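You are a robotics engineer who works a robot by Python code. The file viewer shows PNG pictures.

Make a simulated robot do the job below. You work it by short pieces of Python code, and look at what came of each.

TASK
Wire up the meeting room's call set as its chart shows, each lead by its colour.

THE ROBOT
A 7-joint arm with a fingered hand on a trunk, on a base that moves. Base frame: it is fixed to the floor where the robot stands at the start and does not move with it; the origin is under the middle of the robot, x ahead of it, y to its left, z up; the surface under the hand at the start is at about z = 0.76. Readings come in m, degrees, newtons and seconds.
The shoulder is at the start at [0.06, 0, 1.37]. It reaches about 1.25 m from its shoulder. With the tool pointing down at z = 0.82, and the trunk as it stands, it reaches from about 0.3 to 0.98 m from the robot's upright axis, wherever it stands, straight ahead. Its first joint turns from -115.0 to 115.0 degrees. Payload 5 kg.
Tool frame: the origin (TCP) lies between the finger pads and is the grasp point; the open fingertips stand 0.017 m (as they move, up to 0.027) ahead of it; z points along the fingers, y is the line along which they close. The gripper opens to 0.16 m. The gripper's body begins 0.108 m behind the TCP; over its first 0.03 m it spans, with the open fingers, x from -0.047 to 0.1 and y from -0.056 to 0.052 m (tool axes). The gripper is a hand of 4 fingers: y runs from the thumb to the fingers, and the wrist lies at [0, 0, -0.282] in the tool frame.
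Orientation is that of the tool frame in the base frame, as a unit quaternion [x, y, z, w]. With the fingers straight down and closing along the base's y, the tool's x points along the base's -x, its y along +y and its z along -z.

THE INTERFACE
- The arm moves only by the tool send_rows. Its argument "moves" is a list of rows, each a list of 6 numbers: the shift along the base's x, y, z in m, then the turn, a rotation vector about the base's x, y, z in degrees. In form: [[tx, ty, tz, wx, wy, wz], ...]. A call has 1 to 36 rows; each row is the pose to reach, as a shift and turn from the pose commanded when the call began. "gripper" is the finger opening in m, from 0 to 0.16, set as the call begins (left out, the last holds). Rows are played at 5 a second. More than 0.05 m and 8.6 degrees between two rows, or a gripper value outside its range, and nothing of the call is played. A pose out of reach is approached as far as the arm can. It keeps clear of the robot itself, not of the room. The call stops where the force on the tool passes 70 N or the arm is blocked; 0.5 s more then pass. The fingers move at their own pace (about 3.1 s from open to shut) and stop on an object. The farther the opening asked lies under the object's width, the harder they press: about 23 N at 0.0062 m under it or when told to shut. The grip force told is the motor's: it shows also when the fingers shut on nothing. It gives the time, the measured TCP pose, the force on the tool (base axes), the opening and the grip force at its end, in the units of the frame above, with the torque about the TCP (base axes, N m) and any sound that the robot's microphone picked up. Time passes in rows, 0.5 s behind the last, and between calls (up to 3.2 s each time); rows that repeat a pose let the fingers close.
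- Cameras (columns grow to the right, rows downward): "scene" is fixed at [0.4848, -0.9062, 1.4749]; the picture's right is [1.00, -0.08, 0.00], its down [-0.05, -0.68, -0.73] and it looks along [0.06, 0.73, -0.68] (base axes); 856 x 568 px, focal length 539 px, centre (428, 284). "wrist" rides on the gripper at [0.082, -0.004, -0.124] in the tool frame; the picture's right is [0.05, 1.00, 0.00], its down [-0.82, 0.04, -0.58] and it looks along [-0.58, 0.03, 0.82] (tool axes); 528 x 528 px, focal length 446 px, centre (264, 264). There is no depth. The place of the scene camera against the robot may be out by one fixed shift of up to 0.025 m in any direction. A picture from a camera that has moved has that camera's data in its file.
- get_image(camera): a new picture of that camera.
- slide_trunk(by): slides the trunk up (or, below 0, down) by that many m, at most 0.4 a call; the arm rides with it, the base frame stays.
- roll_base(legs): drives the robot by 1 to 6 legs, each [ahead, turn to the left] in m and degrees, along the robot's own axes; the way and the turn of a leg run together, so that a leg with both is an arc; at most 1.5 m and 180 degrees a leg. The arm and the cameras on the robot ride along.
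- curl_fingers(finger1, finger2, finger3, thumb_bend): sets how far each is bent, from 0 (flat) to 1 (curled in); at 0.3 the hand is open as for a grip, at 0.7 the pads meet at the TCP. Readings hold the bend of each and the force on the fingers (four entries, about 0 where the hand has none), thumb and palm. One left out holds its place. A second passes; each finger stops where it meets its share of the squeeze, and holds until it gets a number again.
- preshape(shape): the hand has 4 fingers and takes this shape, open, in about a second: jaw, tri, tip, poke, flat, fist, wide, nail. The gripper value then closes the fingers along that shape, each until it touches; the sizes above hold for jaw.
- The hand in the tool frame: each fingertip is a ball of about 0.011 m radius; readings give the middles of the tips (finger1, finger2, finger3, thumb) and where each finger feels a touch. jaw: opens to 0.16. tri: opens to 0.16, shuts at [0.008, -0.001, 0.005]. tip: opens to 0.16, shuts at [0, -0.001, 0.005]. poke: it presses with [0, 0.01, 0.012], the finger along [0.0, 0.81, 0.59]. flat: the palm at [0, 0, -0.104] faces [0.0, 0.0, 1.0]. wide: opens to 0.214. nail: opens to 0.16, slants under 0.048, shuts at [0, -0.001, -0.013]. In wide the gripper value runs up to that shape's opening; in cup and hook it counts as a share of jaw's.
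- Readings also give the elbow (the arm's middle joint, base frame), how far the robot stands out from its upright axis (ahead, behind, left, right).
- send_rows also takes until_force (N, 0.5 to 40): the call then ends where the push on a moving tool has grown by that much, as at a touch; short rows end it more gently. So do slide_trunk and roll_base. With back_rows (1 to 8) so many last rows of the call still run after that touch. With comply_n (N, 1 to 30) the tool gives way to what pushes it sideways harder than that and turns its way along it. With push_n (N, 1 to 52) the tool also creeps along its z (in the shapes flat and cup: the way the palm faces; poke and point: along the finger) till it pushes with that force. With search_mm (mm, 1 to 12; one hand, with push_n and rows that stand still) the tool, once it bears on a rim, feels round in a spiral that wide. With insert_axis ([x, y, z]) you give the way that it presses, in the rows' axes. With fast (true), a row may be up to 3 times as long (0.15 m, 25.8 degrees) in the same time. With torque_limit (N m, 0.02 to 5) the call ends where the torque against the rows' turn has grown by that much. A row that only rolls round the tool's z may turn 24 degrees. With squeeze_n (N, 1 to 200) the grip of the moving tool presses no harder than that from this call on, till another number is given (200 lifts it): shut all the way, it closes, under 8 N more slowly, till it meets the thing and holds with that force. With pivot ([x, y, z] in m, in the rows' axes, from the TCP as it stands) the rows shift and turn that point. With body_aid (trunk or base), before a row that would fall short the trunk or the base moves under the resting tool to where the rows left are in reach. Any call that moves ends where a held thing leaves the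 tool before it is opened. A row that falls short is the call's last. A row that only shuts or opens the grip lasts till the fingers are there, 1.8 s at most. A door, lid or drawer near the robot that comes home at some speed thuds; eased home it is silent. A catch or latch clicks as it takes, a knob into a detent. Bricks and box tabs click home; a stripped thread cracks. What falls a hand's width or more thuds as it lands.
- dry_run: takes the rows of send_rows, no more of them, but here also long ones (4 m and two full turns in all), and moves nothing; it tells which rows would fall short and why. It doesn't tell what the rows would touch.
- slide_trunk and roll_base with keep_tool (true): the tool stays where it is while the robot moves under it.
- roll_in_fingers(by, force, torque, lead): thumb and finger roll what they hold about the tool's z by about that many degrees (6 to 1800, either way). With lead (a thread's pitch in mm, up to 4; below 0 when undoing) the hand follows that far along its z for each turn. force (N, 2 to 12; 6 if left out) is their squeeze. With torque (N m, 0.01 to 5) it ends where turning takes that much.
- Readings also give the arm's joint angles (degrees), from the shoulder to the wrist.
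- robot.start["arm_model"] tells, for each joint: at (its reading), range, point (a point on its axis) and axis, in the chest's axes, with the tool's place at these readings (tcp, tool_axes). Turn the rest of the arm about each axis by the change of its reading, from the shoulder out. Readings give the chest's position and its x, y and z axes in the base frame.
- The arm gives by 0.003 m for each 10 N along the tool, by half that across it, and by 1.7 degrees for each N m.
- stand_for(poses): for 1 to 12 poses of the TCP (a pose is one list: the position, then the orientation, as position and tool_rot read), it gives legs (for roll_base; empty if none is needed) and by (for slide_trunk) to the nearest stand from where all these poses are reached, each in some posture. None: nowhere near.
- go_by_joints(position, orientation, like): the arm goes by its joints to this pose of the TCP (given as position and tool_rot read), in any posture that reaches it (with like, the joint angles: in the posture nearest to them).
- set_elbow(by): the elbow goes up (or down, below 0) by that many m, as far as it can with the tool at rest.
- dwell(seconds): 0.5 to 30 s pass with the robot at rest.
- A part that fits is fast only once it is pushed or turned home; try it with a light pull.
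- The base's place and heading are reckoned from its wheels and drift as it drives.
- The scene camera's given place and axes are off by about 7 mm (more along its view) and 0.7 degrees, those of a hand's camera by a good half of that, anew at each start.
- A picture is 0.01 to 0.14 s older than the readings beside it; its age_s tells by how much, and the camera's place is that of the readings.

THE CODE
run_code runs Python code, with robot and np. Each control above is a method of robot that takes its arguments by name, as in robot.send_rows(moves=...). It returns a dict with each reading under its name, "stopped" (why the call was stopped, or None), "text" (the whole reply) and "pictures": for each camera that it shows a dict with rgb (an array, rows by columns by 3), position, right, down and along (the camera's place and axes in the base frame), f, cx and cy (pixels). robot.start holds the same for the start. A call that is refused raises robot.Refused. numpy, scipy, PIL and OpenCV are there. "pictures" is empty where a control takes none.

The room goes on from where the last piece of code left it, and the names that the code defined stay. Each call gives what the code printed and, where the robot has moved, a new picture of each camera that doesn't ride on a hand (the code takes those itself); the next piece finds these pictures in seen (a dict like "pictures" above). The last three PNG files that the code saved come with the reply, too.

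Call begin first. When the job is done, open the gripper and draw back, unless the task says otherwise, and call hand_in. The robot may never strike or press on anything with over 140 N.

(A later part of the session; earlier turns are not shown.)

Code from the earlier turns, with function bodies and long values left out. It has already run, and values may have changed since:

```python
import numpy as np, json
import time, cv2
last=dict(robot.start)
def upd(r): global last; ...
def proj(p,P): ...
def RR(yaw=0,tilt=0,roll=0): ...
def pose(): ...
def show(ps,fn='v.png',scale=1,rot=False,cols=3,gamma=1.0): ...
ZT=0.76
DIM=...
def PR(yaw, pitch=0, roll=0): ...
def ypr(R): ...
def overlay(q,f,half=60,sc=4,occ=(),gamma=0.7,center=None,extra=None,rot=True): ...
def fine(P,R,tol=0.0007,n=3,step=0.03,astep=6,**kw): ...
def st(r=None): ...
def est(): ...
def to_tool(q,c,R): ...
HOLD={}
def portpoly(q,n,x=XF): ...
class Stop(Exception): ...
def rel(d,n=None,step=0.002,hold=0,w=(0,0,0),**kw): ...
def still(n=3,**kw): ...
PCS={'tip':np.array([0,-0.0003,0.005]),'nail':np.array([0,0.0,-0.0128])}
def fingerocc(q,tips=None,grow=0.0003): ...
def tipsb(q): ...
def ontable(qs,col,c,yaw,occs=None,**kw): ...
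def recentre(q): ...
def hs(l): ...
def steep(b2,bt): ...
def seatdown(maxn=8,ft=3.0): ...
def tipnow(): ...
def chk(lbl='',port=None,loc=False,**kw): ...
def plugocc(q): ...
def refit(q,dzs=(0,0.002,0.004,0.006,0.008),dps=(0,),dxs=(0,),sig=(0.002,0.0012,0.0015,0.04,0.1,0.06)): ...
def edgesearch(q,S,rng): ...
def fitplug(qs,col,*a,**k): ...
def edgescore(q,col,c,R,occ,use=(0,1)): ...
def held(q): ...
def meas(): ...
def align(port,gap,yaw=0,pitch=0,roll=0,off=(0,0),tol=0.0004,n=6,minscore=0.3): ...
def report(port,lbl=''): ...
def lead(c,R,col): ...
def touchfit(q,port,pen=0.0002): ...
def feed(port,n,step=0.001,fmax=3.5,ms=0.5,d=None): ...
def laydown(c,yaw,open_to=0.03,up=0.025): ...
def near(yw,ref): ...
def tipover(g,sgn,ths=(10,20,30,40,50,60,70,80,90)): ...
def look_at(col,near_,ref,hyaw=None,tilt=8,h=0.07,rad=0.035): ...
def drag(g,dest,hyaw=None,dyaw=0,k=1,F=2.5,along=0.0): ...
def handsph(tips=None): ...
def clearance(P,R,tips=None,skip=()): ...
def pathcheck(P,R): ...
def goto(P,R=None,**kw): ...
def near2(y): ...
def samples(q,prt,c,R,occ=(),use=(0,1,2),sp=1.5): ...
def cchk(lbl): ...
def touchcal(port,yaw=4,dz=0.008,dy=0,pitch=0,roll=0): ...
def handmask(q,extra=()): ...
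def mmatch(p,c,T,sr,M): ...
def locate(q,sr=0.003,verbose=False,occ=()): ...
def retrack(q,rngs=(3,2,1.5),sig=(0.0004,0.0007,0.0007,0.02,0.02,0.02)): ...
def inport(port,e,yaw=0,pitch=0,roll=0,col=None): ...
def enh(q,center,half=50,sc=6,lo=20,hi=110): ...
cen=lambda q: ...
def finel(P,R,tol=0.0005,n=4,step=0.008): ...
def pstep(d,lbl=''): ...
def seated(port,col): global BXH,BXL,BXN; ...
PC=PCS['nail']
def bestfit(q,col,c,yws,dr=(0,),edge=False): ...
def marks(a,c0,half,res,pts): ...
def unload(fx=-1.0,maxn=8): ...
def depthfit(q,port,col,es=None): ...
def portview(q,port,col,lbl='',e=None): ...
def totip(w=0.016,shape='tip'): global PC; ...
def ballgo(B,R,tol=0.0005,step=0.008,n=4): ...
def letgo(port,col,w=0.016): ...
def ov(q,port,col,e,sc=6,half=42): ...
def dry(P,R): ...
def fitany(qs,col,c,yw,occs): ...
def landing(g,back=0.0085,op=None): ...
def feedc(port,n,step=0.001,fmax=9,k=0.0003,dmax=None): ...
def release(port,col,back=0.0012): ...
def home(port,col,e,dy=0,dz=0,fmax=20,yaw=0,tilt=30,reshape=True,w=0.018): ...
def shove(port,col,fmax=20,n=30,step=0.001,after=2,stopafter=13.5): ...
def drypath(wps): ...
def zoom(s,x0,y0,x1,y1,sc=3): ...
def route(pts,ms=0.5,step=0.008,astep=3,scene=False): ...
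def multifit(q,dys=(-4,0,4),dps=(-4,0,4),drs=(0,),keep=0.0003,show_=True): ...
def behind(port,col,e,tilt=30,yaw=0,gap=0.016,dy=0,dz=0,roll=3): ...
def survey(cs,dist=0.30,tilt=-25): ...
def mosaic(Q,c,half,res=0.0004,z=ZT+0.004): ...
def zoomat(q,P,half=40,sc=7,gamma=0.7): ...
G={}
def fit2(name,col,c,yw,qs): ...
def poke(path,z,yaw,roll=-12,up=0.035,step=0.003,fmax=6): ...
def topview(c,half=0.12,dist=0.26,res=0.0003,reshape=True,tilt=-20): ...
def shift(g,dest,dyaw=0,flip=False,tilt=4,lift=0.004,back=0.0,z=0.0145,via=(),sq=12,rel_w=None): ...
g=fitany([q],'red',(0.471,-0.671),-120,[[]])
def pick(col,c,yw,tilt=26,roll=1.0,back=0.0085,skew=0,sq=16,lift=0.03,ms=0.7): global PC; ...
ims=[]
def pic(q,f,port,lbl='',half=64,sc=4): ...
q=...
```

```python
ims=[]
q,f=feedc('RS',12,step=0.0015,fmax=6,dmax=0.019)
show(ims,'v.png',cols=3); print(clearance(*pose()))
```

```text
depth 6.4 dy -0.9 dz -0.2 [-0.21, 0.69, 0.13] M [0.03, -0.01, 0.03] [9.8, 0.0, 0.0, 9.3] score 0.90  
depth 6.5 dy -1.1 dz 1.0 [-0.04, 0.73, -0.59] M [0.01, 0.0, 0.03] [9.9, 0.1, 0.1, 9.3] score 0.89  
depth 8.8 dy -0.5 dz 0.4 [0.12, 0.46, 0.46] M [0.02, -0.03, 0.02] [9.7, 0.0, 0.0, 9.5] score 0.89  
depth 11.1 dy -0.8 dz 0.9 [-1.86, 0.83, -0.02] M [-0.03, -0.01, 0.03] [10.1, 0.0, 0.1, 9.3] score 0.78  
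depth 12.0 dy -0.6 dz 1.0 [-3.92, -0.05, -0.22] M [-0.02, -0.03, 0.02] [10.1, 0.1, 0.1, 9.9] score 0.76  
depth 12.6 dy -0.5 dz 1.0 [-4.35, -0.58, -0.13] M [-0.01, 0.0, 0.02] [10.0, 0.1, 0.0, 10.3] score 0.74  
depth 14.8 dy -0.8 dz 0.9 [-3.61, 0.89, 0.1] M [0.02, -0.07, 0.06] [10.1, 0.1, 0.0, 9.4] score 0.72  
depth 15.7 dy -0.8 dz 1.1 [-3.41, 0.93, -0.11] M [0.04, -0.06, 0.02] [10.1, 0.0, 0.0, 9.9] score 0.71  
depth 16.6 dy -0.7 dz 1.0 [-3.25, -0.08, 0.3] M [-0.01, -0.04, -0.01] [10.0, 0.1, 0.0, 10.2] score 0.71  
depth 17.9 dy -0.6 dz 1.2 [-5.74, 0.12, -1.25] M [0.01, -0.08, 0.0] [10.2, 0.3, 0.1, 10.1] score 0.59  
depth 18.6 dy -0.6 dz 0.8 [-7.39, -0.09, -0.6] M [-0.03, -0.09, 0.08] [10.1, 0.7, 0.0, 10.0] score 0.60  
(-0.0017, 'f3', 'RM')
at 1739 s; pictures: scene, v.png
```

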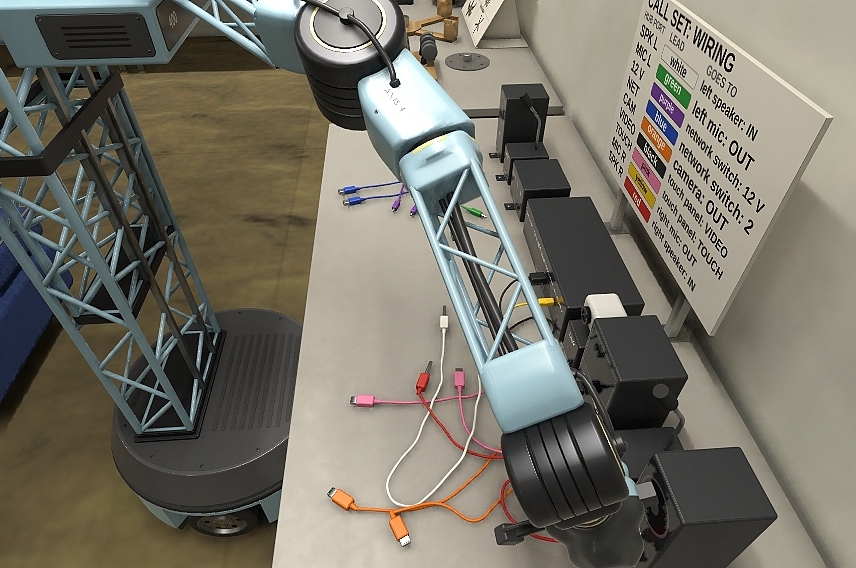

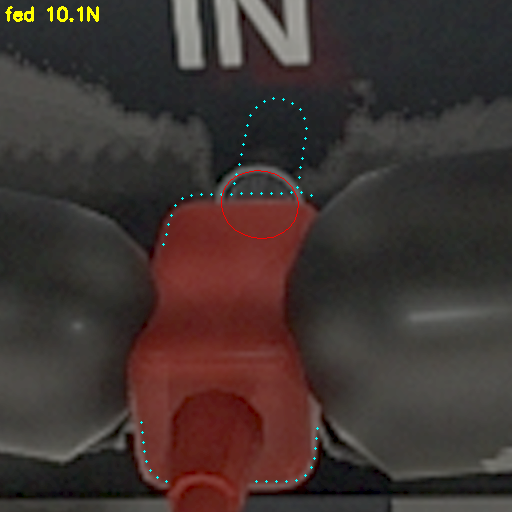

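```python
ims=[]
try:
    e,s=release('RS','red',back=0.001)
    if s>0.55 and e>0.012: print(home('RS','red',e,dy=0))
finally: show(ims,'v.png',cols=3)
```

```text
opened [-2.64, -0.26, 0.12] [0.0, 0.1, 0.1, 0.0, 0.0, 0.0]
released depth 18.0 score 0.79
above depth 18.5 score 0.84
balls [[0.6903, -0.64, 0.8003], [0.6893, -0.6808, 0.7993]] [0.08, 0.07, 0.02]
behind depth 19.0 score 0.81
closed [-1.32, 0.01, 0.08] [0.1, 1.0, 0.1, 0.0, 1.0, 0.0]
ball x 0.6896 dy -1.1 dz 0.0 [-2.94, 0.47, 0.61] [1.1, 0.0, 0.0, 1.2]  
ball x 0.6899 dy -0.8 dz 0.1 [-4.91, 0.13, 0.64] [1.4, 0.1, 0.0, 1.4]  
ball x 0.6904 dy -0.7 dz 0.0 [-6.38, -0.01, 0.06] [1.6, 0.0, 0.0, 1.6]  
ball x 0.6906 dy -0.7 dz 0.0 [-6.83, 0.29, 0.33] [1.6, 0.0, 0.0, 1.7]  
ball x 0.6917 dy -0.8 dz -0.1 [-9.18, 0.34, 0.32] [1.8, 0.1, 0.1, 1.9]  
ball x 0.6921 dy -1.3 dz -0.0 [-9.56, 0.6, 0.65] [2.4, 0.1, 0.1, 2.0]  
ball x 0.6926 dy -0.9 dz -0.1 [-11.19, 0.64, 0.38] [2.5, 0.0, 0.1, 2.3]  
ball x 0.6928 dy -1.3 dz -0.1 [-11.93, 1.14, 0.35] [2.8, 0.0, 0.1, 2.2]  
ball x 0.6941 dy -2.0 dz -0.0 [-13.39, 0.73, 0.24] [3.1, 0.1, 0.1, 2.5]  
ball x 0.6971 dy -0.2 dz -0.8 [-10.67, 0.56, 0.79] [2.3, 0.0, 0.0, 2.2]  
ball x 0.6973 dy -1.4 dz -0.5 [-10.28, 1.31, 0.28] [2.6, 0.1, 0.0, 1.9]  
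ball x 0.6981 dy -0.9 dz 0.3 [-10.41, 0.51, -0.2] [2.4, 0.0, 0.0, 2.1]  
ball x 0.6982 dy -0.9 dz 0.3 [-10.23, 0.35, 0.16] [2.5, 0.1, 0.0, 2.1]  
ball x 0.7003 dy -0.9 dz -0.3 [-10.46, 0.73, 0.45] [2.4, 0.0, 0.1, 2.1]  
ball x 0.7015 dy -1.1 dz 0.3 [-10.46, 0.52, -0.01] [2.5, 0.1, 0.0, 2.1]  
ball x 0.7025 dy -0.8 dz 0.2 [-10.44, 0.54, 0.21] [2.3, 0.0, 0.0, 2.0] snap 
ball x 0.7033 dy -1.1 dz 0.6 [-10.32, 0.7, -0.28] [2.5, 0.1, 0.1, 2.1]  
ball x 0.7037 dy -0.7 dz -0.1 [-11.9, 0.71, 0.64] [2.7, 0.0, 0.1, 2.4]  
ball x 0.7038 dy -1.0 dz -0.0 [-12.6, 1.64, 0.29] [3.4, 0.0, 0.0, 2.0]  
ball x 0.7039 dy -0.9 dz -0.0 [-14.12, 0.97, 0.34] [3.3, 0.0, 0.1, 2.6]  
pushed depth 30.5 score 0.9
unloaded [-1.23, -0.88, 0.15] [0.0, 0.7, 0.0, 0.1, 0.9, 0.0]
seat depth 30.5 score 0.83
True
at 1788 s; pictures: scene, v.png
```

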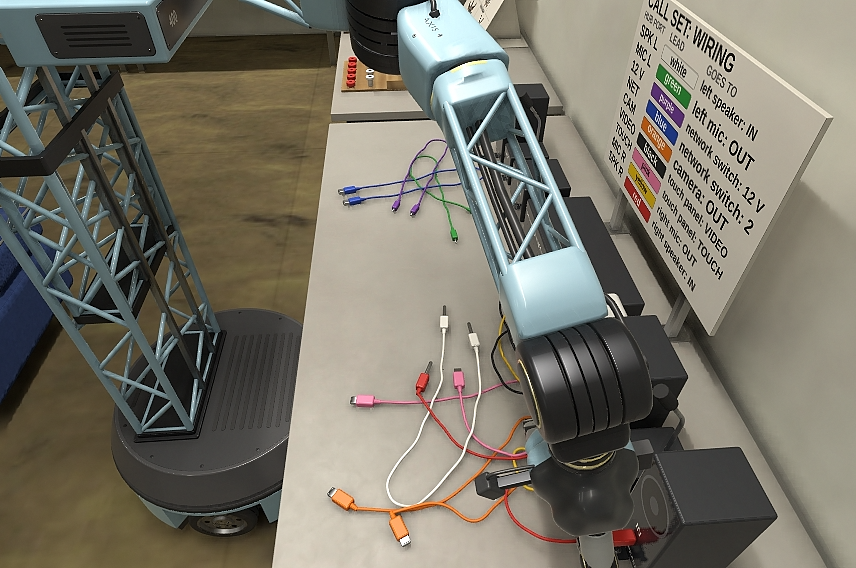

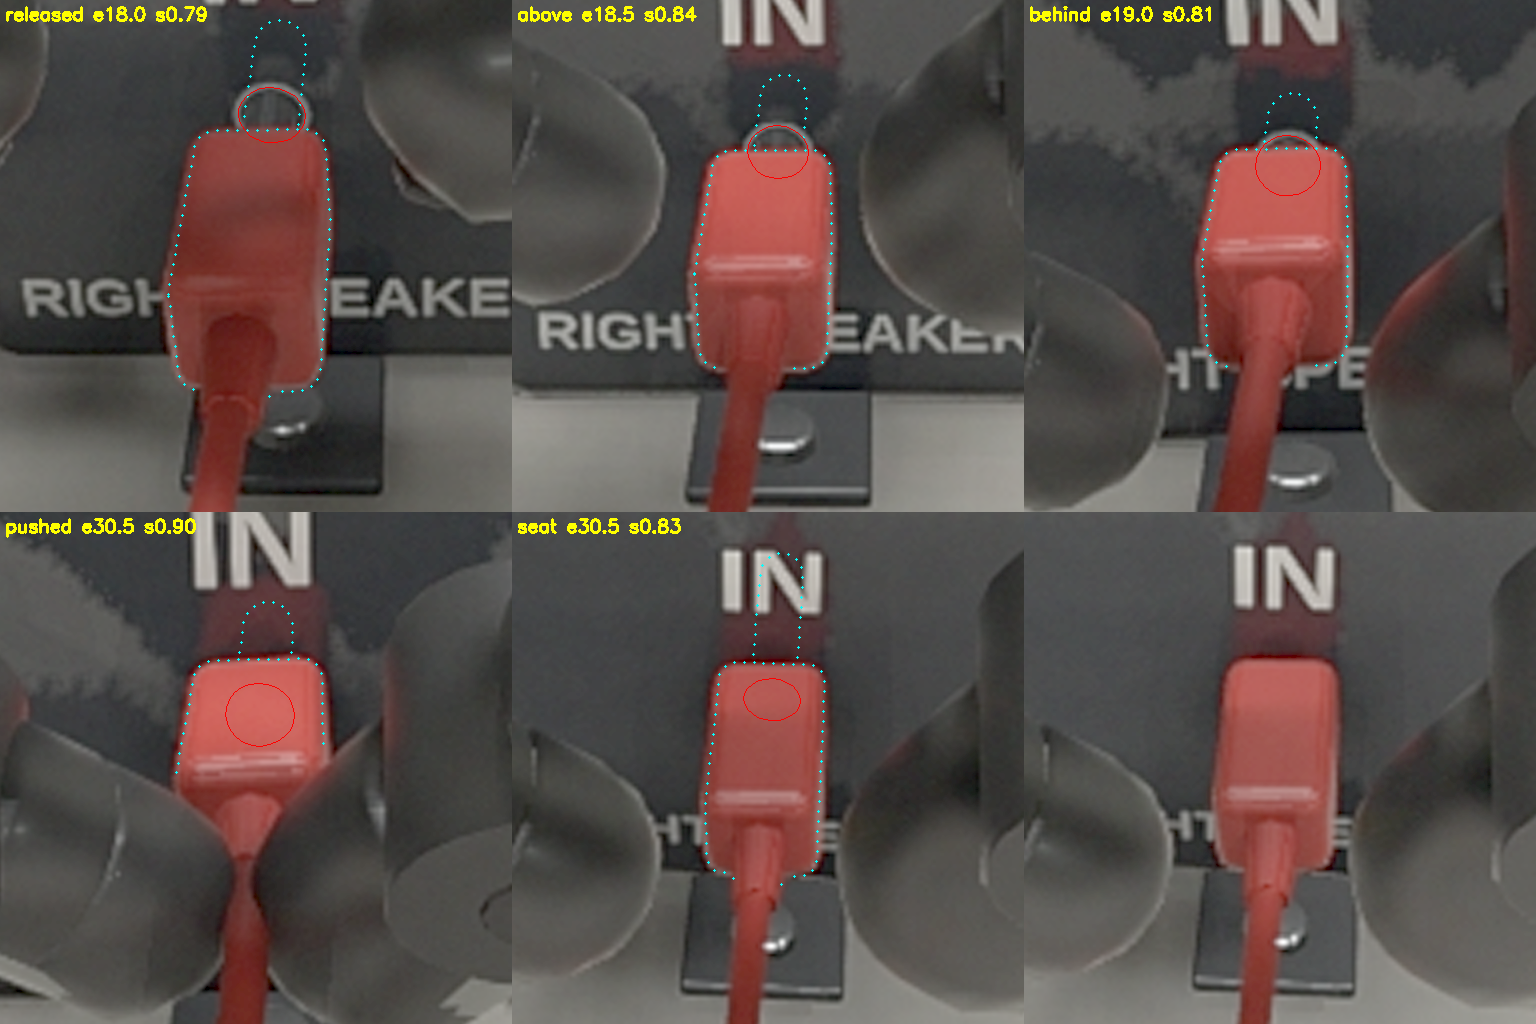

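```python
ims=[]
q,a=topview((0.53,-0.37),half=0.13,dist=0.28)
g=bestfit(q,'wht',(0.599,-0.315),[90],(-0.002,0.002)); G['w1']=g
totip(0.0245,'nail')
goto(np.array([0.58,-0.33,0.86]),RR(80,15,0),step=0.03)
try: q,f=pick('wht',g['c'],ypr(g['R'])[0],tilt=20,skew=0,roll=1.5,back=0.005,ms=0.6)
finally: show(ims+[a],'v.png',cols=3); st()
```

```text
wht [ 0.6016 -0.3117  0.7669] [94.8  0.  -0.1] 0.74
wht flat [ 0.6009 -0.3127  0.7677] [94.4  0.  -0.3] scores [0.87]
heights [ 9.3 13.8 27.3 14. ] [3.1, 0.1, 0.1, 0.0, 3.3, 0.0] [-0.2, 2.2, 12.2]
wht [ 0.6008 -0.3131  0.7677] [94.9  0.2 -0.1] rms 0.33 164
balls in plug [[-4.4, 22.9, 6.1], [-6.4, -26.4, 6.2]]
shut [7.5, 13.5, 0.1, 0.0, 14.0, 0.1] 0.009
inhand tip [ 0.6027 -0.2684  0.7943] ypr [92.2  0.7 -1.8] rel hand [ -2.3 -19.5  -4.2] balls in plug [[-6.0, 15.9, 6.0], [-6.5, -16.9, 5.9]] rms 0.18 95
t 1822.3 pos [0.6017, -0.3132, 0.7862] F [-0.02, -0.31, 0.04] w 0.1305 gf 11.2 ff [0.0, 11.0, 0.0, 0.0, 11.0, 0.0] tips [-0.0003, 0.0136, -0.0127] [0.0007, -0.0191, -0.015] b [0.02, 0.73, 0.0, 0.57] | touch: [-, [-0.0005, 0.006, -0.0118], -, [0.0002, -0.0091, -0.0138]]
at 1822 s; pictures: scene
```

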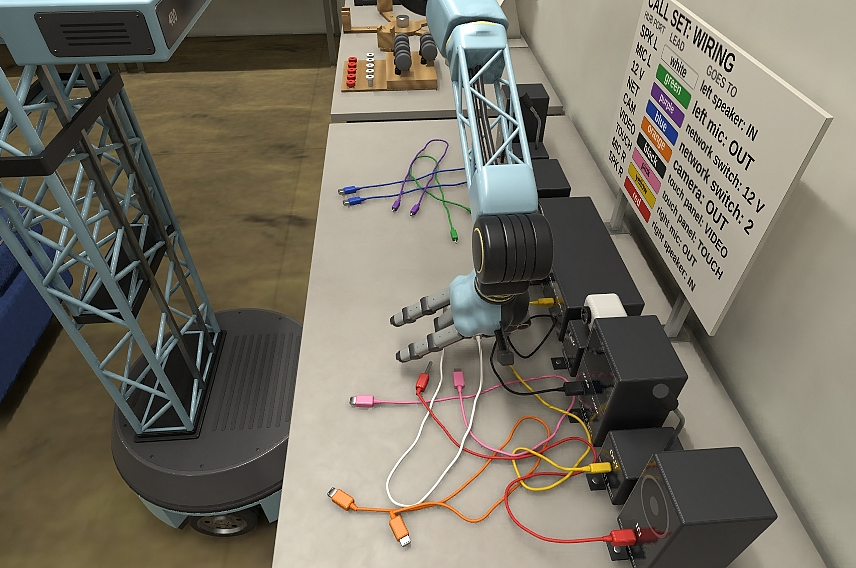

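```python
ims=[]; sc=[]
try:
    route([((0.595,-0.29,0.86),85,18),((0.54,-0.30,0.90),82,28),((0.45,-0.295,0.885),95,25),((0.43,-0.275,0.82),100,8)],scene=True)
finally: show(ims,'v.png',cols=4); st(); show([zoom(s,290,250,610,560,2) for s in sc[1:]],'o.png')
```

```text
85 0.6 [-0.1, 0.3, 0.7] 11.0 [0.0, 0.0061, -0.0113] [-0.0004, -0.0092, -0.0143]
inhand tip [ 0.594  -0.2903  0.8616] ypr [84.5 20.2 -0.2] rel hand [ -2.6 -17.2  -4.5] balls in plug [[-5.7, 15.6, 6.5], [-5.9, -17.2, 6.3]] rms 0.22 105
85 re 0.56 [-0.1, 0.3, 0.7] 11.0 [0.0, 0.0061, -0.0113] [-0.0004, -0.0092, -0.0143]
82 0.57 [-0.2, 0.3, 0.0] 10.9 [-0.0005, 0.0064, -0.0132] [0.0004, -0.0095, -0.014]
inhand tip [ 0.541  -0.3005  0.9015] ypr [81.9 27.3  0.2] rel hand [ -2.6 -17.8  -4.3] balls in plug [[-5.8, 15.5, 6.3], [-6.0, -17.3, 6.2]] rms 0.25 104
82 re 0.59 [-0.2, 0.3, 0.0] 10.9 [-0.0005, 0.0064, -0.0132] [0.0004, -0.0095, -0.014]
95 0.52 [-0.4, 0.1, -0.5] 10.8 [-0.0006, 0.0062, -0.0116] [0.0001, -0.008, -0.014]
inhand tip [ 0.4487 -0.2939  0.8832] ypr [94.5 24.1  1. ] rel hand [ -3.2 -18.9  -3.9] balls in plug [[-6.1, 15.2, 6.0], [-6.0, -17.6, 6.2]] rms 0.2 99
95 re 0.61 [-0.4, 0.1, -0.5] 10.8 [-0.0006, 0.0062, -0.0116] [0.0001, -0.008, -0.014]
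100 0.6 [-0.1, -0.7, 1.2] 10.8 [0.0001, 0.0056, -0.0118] [0.0, -0.0086, -0.0135]
inhand tip [ 0.431  -0.2757  0.821 ] ypr [100.6   7.4  -0.1] rel hand [ -2.6 -19.4  -3.7] balls in plug [[-6.0, 15.7, 5.9], [-6.4, -17.1, 6.1]] rms 0.16 95
100 re 0.64 [-0.1, -0.7, 1.2] 10.8 [0.0001, 0.0056, -0.0118] [0.0, -0.0086, -0.0135]
t 1831.5 pos [0.4363, -0.3187, 0.8085] F [-0.12, 0.02, -0.63] w 0.1304 gf 10.6 ff [0.1, 10.8, 0.0, 0.0, 10.9, 0.1] tips [-0.0003, 0.0136, -0.0127] [0.0007, -0.0191, -0.015] b [0.02, 0.73, 0.0, 0.57] | touch: [-, [0.0001, 0.0056, -0.0118], -, [0.0, -0.0086, -0.0135]]
at 1831 s; pictures: scene, v.png, o.png
```

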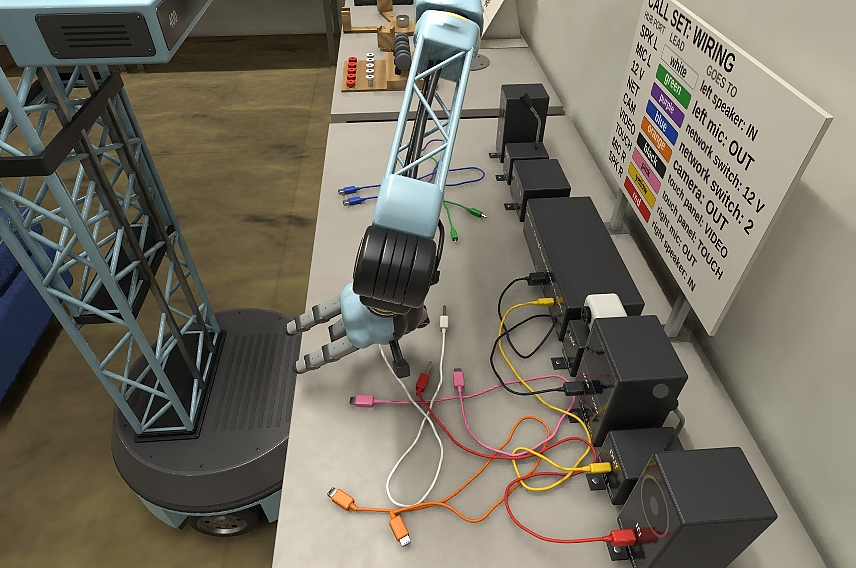

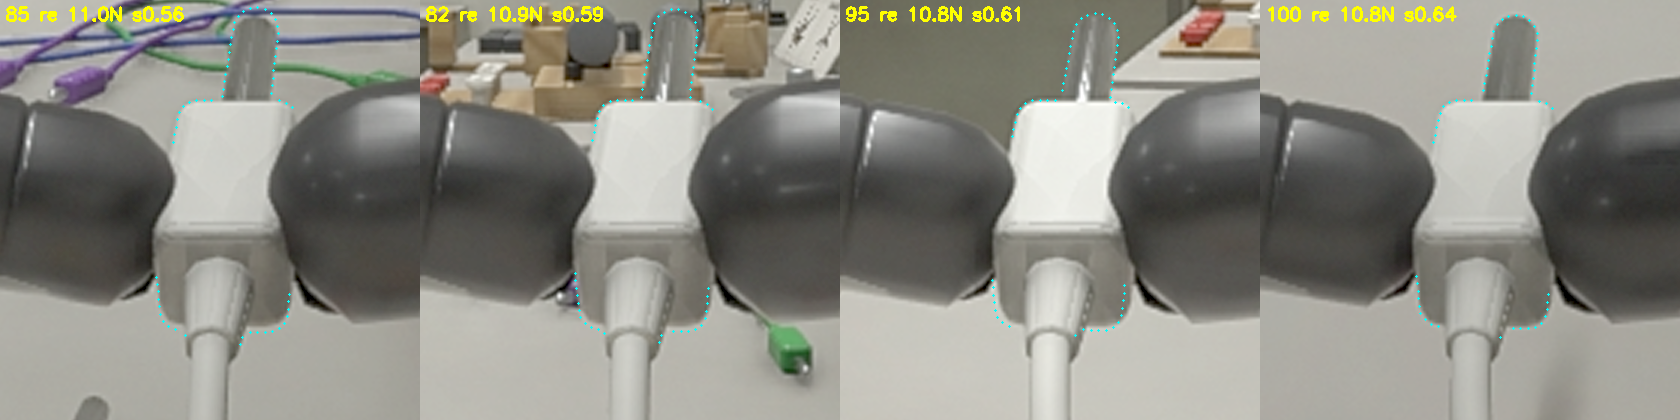

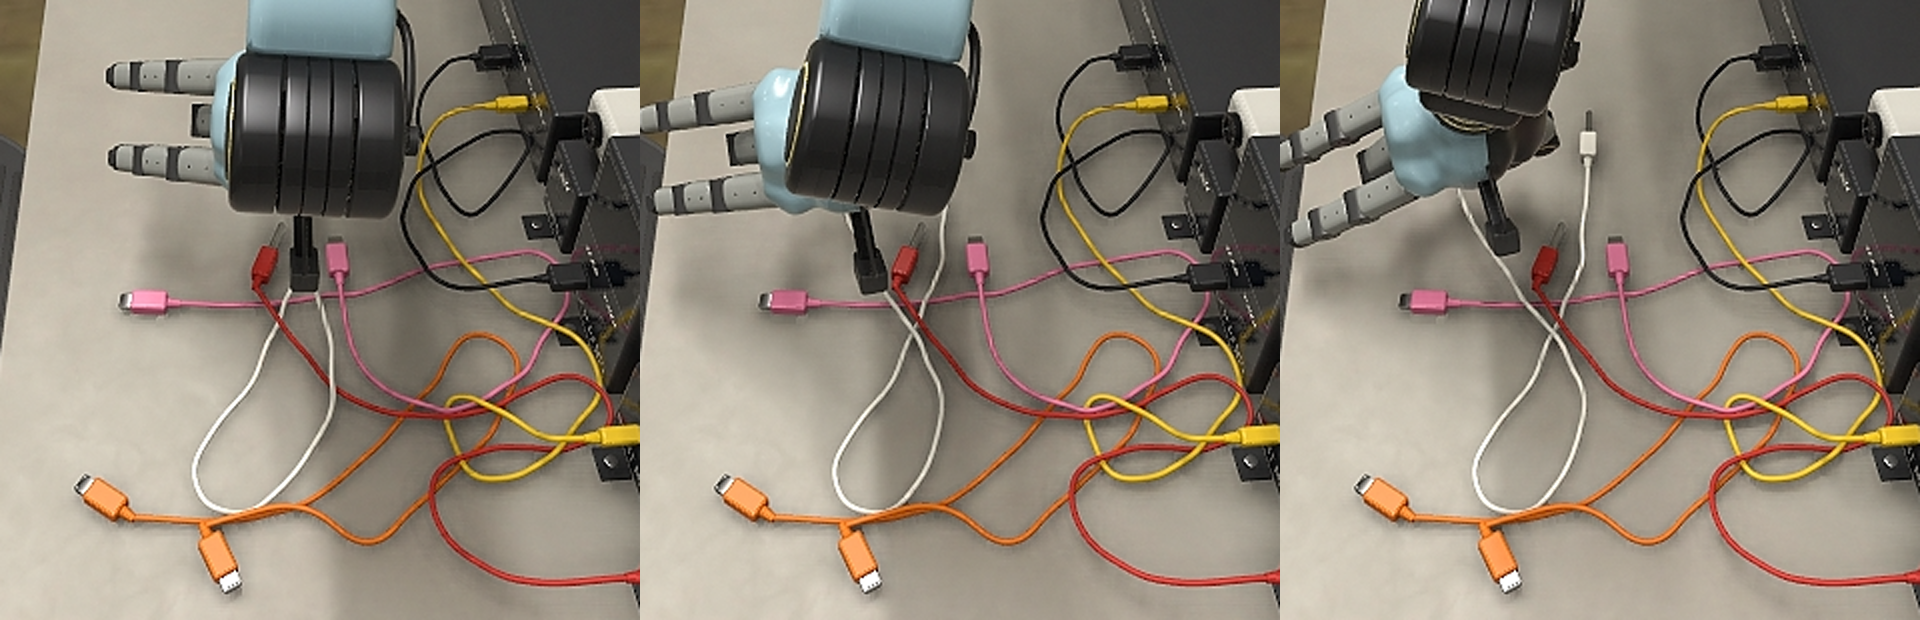

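```python
ims=[]
laydown((0.395,-0.335),118,open_to=0.026)
q,a=topview((0.50,-0.39),half=0.15,dist=0.31,res=0.00035); show([a],'o.png')
```

```text
goto None pos [ 0.3943 -0.3379  0.8113] err 0.0031 0.13 F [-0.2, 0.3, -0.6]
lay h 0.0008 [0.6, 0.9, -0.6]
at 1848 s; pictures: scene, o.png
```

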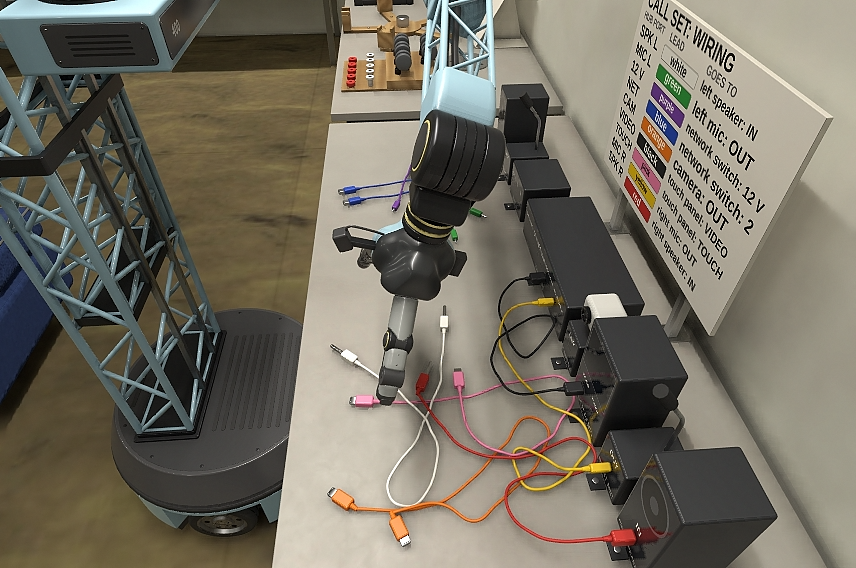

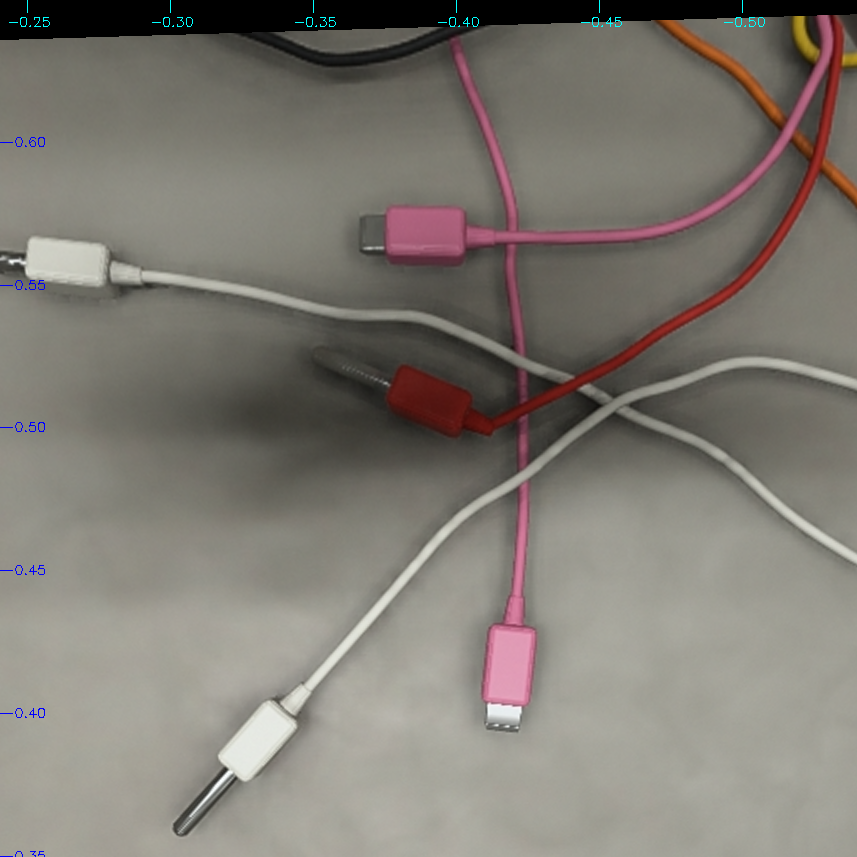

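```python
ims=[]
g=fitany([q],'pnk',(0.567,-0.389),90,[[]])
totip(0.025)
goto(np.array([0.56,-0.39,0.86]),RR(80,4,0),step=0.02)
try: shift(g,(0.588,-0.364),dyaw=2,z=0.0146,lift=0.006)
finally:
    q,a=topview((0.58,-0.41),half=0.11,dist=0.27); show([a],'o.png'); show(ims)
G['pB']=fitany([q],'pnk',(0.588,-0.364),92,[[]])
```

```text
pnk flat [ 0.5669 -0.3886  0.7656] [89.2  0.   0. ] scores [0.96, 0.84]
pnk flat [ 0.5669 -0.3894  0.7666] [88.7  0.   0.1] scores [0.93, 0.45]
heights [31.  12.3 35.5 15.6] touch
grip [0.1, 12.0, 0.1, 0.1, 11.4, 0.1]
moved [-0.6, -0.5, 3.4] [0.0, 5.7, 0.0, 0.0, 0.1, 0.1]
pnk flat [ 0.5898 -0.3679  0.7656] [85.6 -0.   0.1] scores [0.96, 0.62]
at 1882 s; pictures: scene, o.png, v.png
```

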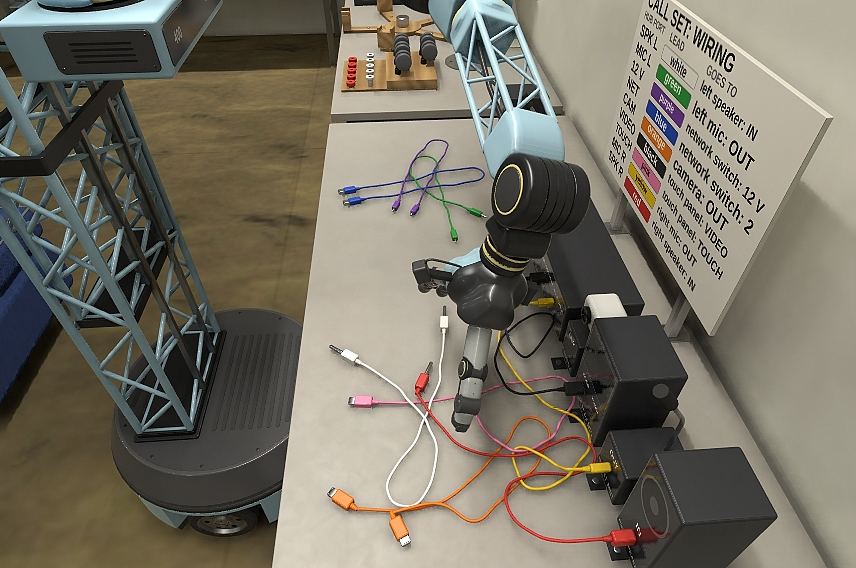

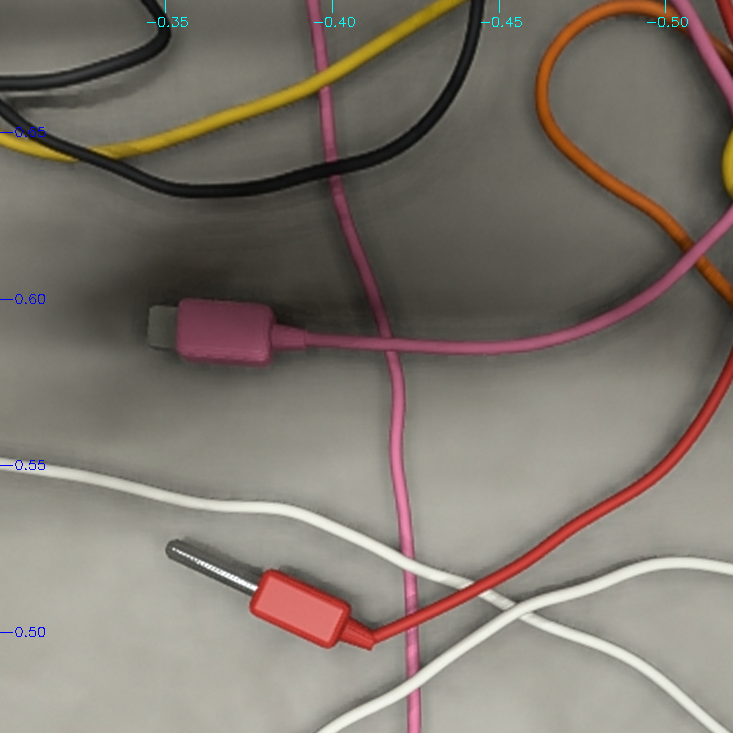

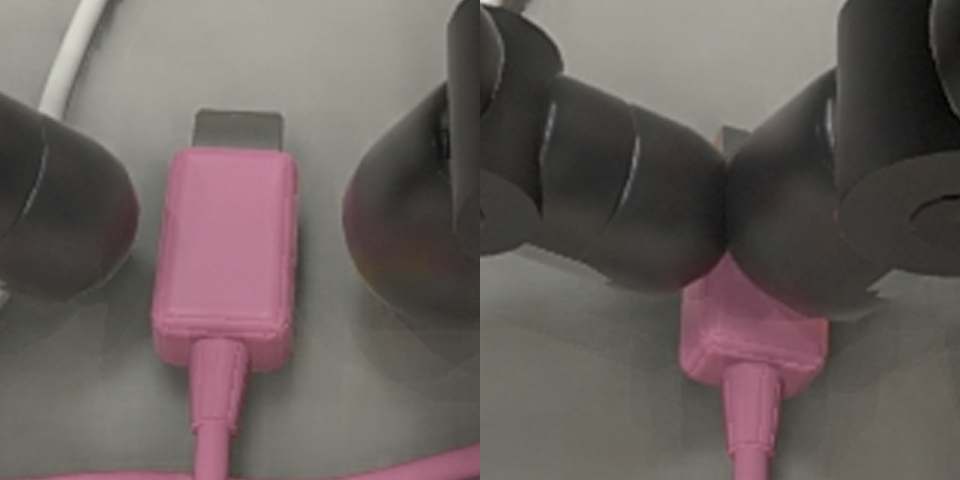

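```python
ims=[]
g=G['pB']
totip(0.013,'nail')
goto(np.array([0.58,-0.39,0.85]),RR(80,15,0),step=0.03)
try: q,f=pick('pnk',g['c'],ypr(g['R'])[0],tilt=20,skew=0,roll=1.5,back=0.022,ms=0.6,lift=0.008,sq=20)
finally: show(ims,'v.png',cols=3); st()
```

```text
pnk flat [ 0.5899 -0.3685  0.7667] [85.4  0.1 -0.2] scores [0.92, 0.45]
heights [ 9.6 12.2 27.5 14.5] [2.0, 0.0, 0.0, 0.1, 2.2, 0.0] [-1.3, 0.9, 5.8]
pnk [ 0.5892 -0.3683  0.7664] [84.5  0.3 -0.1] rms 0.29 78
balls in plug [[-22.9, 15.5, 6.0], [-23.5, -21.4, 8.2]]
heights [ 9.1 11.6 26.  13.4] [2.3, 0.0, 0.1, 0.1, 3.8, 0.0] [-0.3, 1.0, 7.9]
pnk [ 0.5892 -0.368   0.766 ] [85.5  0.2 -0. ] rms 0.29 65
balls in plug [[-21.6, 16.0, 5.6], [-21.6, -18.5, 7.5]]
shut [9.6, 16.6, 0.0, 0.1, 16.4, 0.1] 0.0077
inhand tip [ 0.5877 -0.3453  0.7715] ypr [83.4 -0.5 -1.7] rel hand [ -1.7 -20.5  -4.1] balls in plug [[-20.7, 15.4, 3.3], [-23.0, -15.9, 9.0]] rms 0.36 51
t 1912.4 pos [0.5865, -0.3849, 0.767] F [0.0, 0.26, 0.61] w 0.1206 gf 11.0 ff [0.7, 11.2, 0.0, 0.1, 10.1, 0.0] tips [0.0001, 0.0189, -0.0084] [0.0004, -0.0119, -0.0166] b [0.06, 0.7, 0.01, 0.88] | touch: [[0.034, 0.1205, -0.0024], [-0.0044, 0.0134, 0.0], -, [-0.006, -0.003, -0.0045]]
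at 1912 s; pictures: scene, v.png
```

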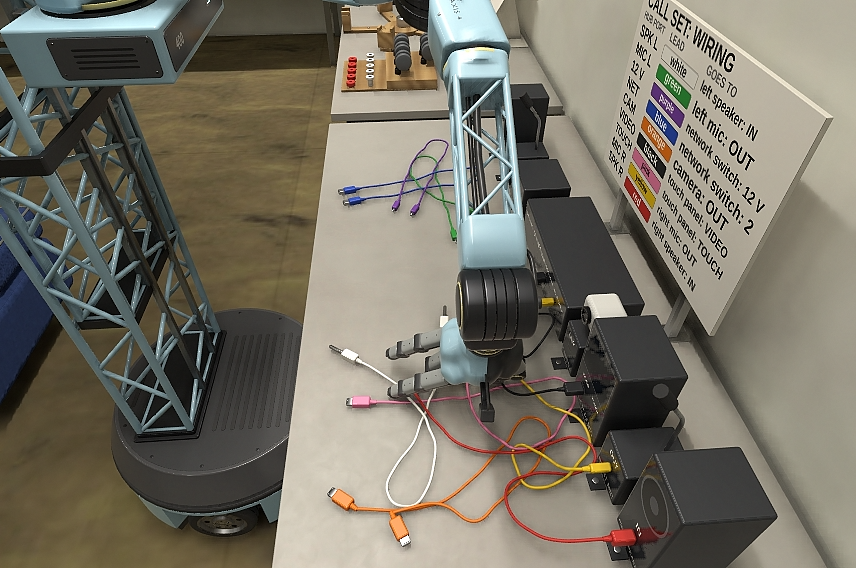

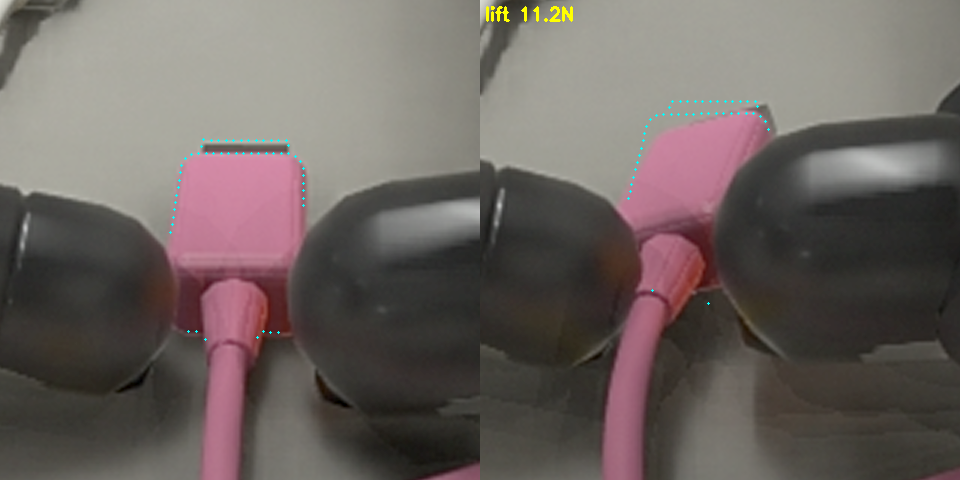

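```python
ims=[]
q=est(); multifit(q,dys=(-12,-6,0),dps=(-6,0,6),drs=(-25,-15),keep=0.001)
rel([0,0,-0.006],step=0.002,hold=1); still(5,gripper=0.016,squeeze_n=200); rel([0,0,0.025],step=0.006,hold=3)
q=est(); g=fitany([q],'pnk',(0.589,-0.368),82,[fingerocc(q)]); ims.append(overlay(q,g,70,4,fingerocc(q)))
show(ims)
```

```text
0.963 0.2 [ 0.5848 -0.3679  0.7711] [ 75.7  -0.7 -20.5]
   0.96 0.19 [ 0.5848 -0.3679  0.7712] [ 76.3  -1.7 -20.3]
   0.958 0.21 [ 0.5849 -0.3679  0.7714] [ 77.2  -3.  -19.9]
   0.957 0.21 [ 0.5848 -0.368   0.7713] [ 76.   -1.5 -22.1]
tip [ 0.5904 -0.3459  0.7708] rel hand [ -9.9 -20.2 -25.7] balls [[-22.4, 10.3, 7.4], [-20.5, -21.2, 2.8]]
pnk flat [ 0.5893 -0.3673  0.766 ] [82.   0.  -0.1] scores [0.95, 0.47]
at 1917 s; pictures: scene, v.png
```

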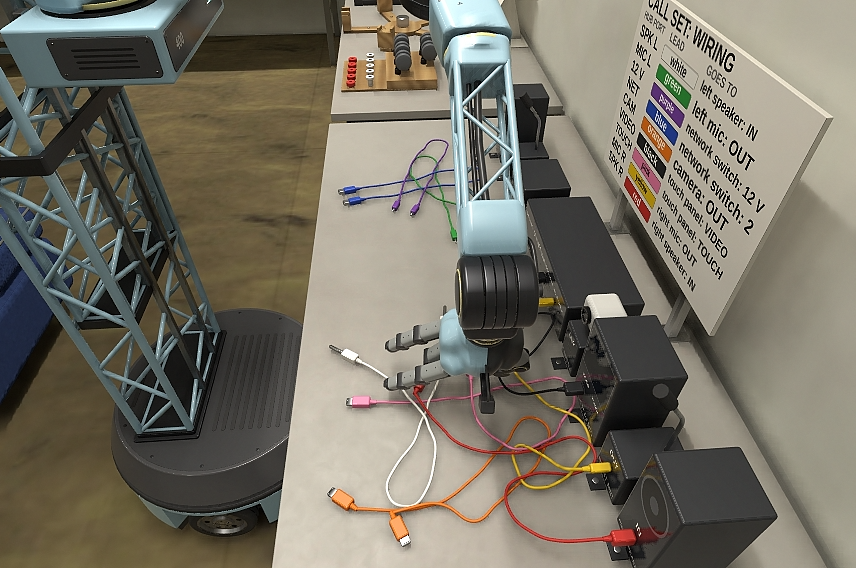

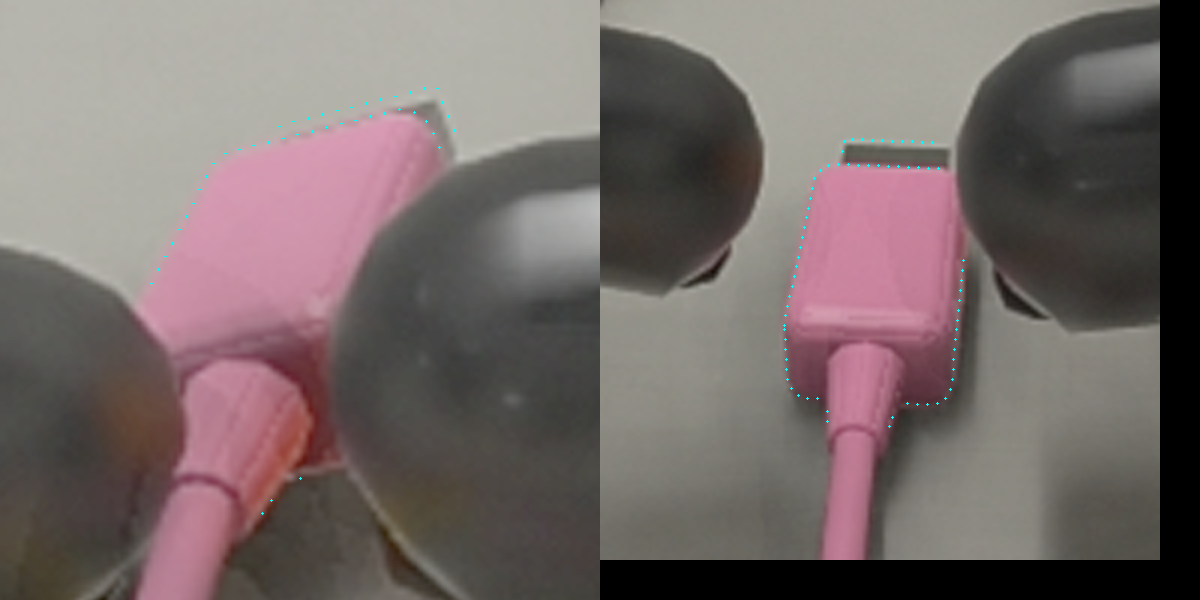

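```python
ims=[]
still(4,gripper=0.012)
try: q,f=pick('pnk',g['c'],ypr(g['R'])[0],tilt=6,skew=0,roll=1.5,back=0.0232,ms=0.6,lift=0.008,sq=14)
finally: show(ims,'v.png',cols=3); st()
```

```text
pnk flat [ 0.5895 -0.3665  0.7666] [82.5  0.2 -0.1] scores [0.92, 0.45]
heights [10.6 11.2 17.  12.3] [0.1, 0.0, 0.0, 0.0, 4.1, 0.0] [0.9, 0.9, 5.1]
pnk [ 0.5892 -0.3671  0.7663] [82.6  0.1 -0.2] rms 0.29 102
balls in plug [[-22.3, 15.2, 5.0], [-23.3, -19.1, 5.9]]
shut [1.4, 2.7, 0.0, 0.1, 5.4, 0.0] 0.0008
inhand tip [ 0.5921 -0.3458  0.7721] ypr [85.1 -0.2 -1.2] rel hand [ 2.4 -6.6 -2.4] balls in plug [[-21.7, 10.6, 5.8], [-22.5, -12.0, 6.7]] rms 0.27 65
t 1933.4 pos [0.5864, -0.3892, 0.7648] F [-0.18, -0.11, 0.0] w 0.1237 gf 2.6 ff [0.0, 2.4, 0.0, 0.0, 2.7, 0.0] tips [-0.0001, 0.0087, -0.0127] [-0.0004, -0.0139, -0.0146] b [0.04, 0.75, 0.08, 0.86] | touch: [-, [-0.0009, 0.0013, -0.0078], -, [-0.0012, -0.004, -0.0093]]
at 1933 s; pictures: scene, v.png
```

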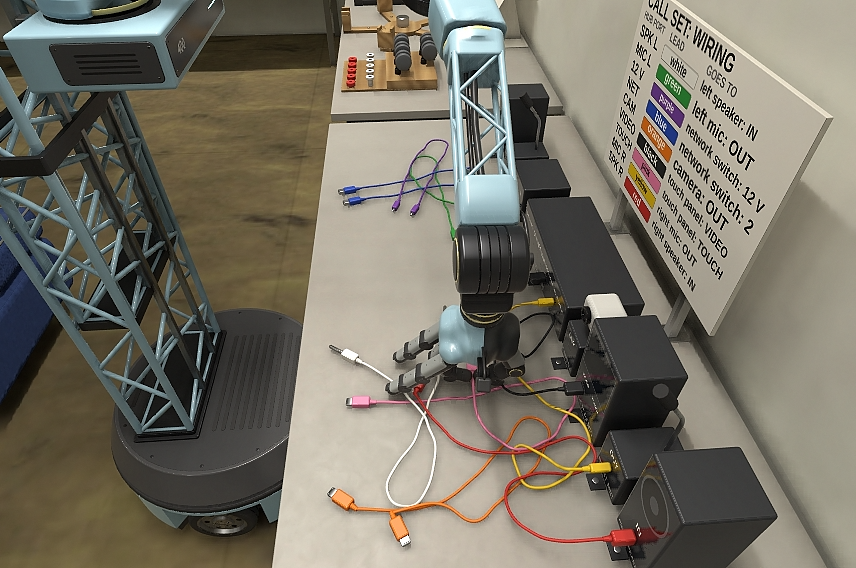

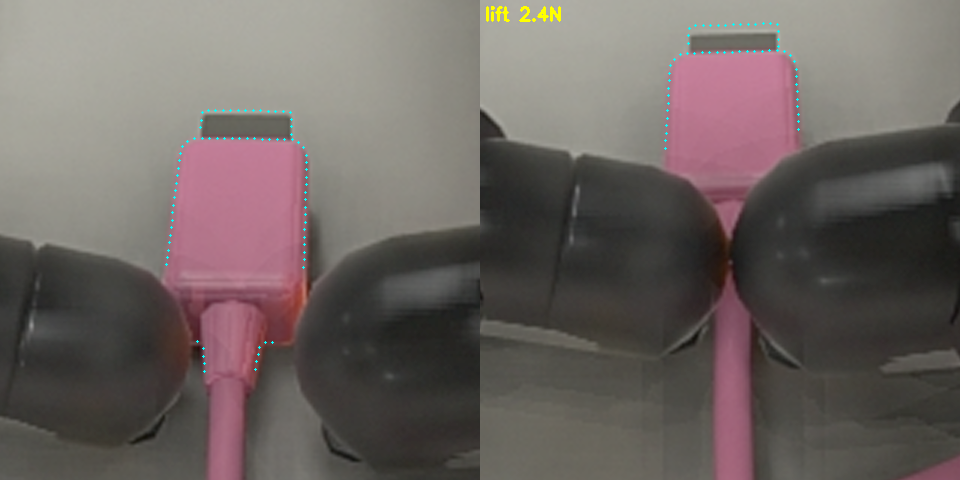

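```python
ims=[]
still(8,gripper=0.0,squeeze_n=200); st(); chk('sq200',use=(0,1),sig=(0.0007,0.001,0.0007,0.04,0.03,0.03))
upd(robot.curl_fingers(finger2=0.79)); st(); chk('curl',use=(0,1),sig=(0.0007,0.001,0.0007,0.04,0.03,0.03))
show(ims)
```

```text
t 1935.1 pos [0.5864, -0.3891, 0.7647] F [-0.03, 0.08, -0.07] w 0.0007 gf 5.1 ff [0.0, 2.3, 0.0, 0.0, 2.7, 0.0] tips [-0.0001, 0.0087, -0.0127] [-0.0004, -0.0139, -0.0146] b [0.05, 0.75, 0.09, 0.86] | touch: [-, [-0.0006, 0.0012, -0.0081], -, [-0.0014, -0.0045, -0.0099]]
inhand tip [ 0.5919 -0.3457  0.7718] ypr [85.3 -0.7 -1.2] rel hand [ 2.7 -7.1 -2.4] balls in plug [[-21.7, 10.7, 5.6], [-22.7, -11.9, 6.4]] rms 0.26 65
t 1936.0 pos [0.5864, -0.3891, 0.7647] F [-0.14, -0.05, -0.16] w 0.1226 gf 3.5 ff [0.0, 3.1, 0.1, 0.1, 2.8, 0.1] tips [0.0002, 0.0072, -0.0093] [-0.0004, -0.0139, -0.0146] b [0.05, 0.75, 0.09, 0.86] | touch: [-, [-0.0024, -0.0004, -0.0047], -, [-0.0031, -0.0049, -0.0037]]
inhand tip [ 0.5902 -0.346   0.7696] ypr [88.8 -2.1 -0.1] rel hand [ 6.1 -8.6 -0.9] balls in plug [[-20.7, 10.3, 3.1], [-23.1, -10.8, 7.7]] rms 0.29 63
at 1936 s; pictures: scene, v.png
```

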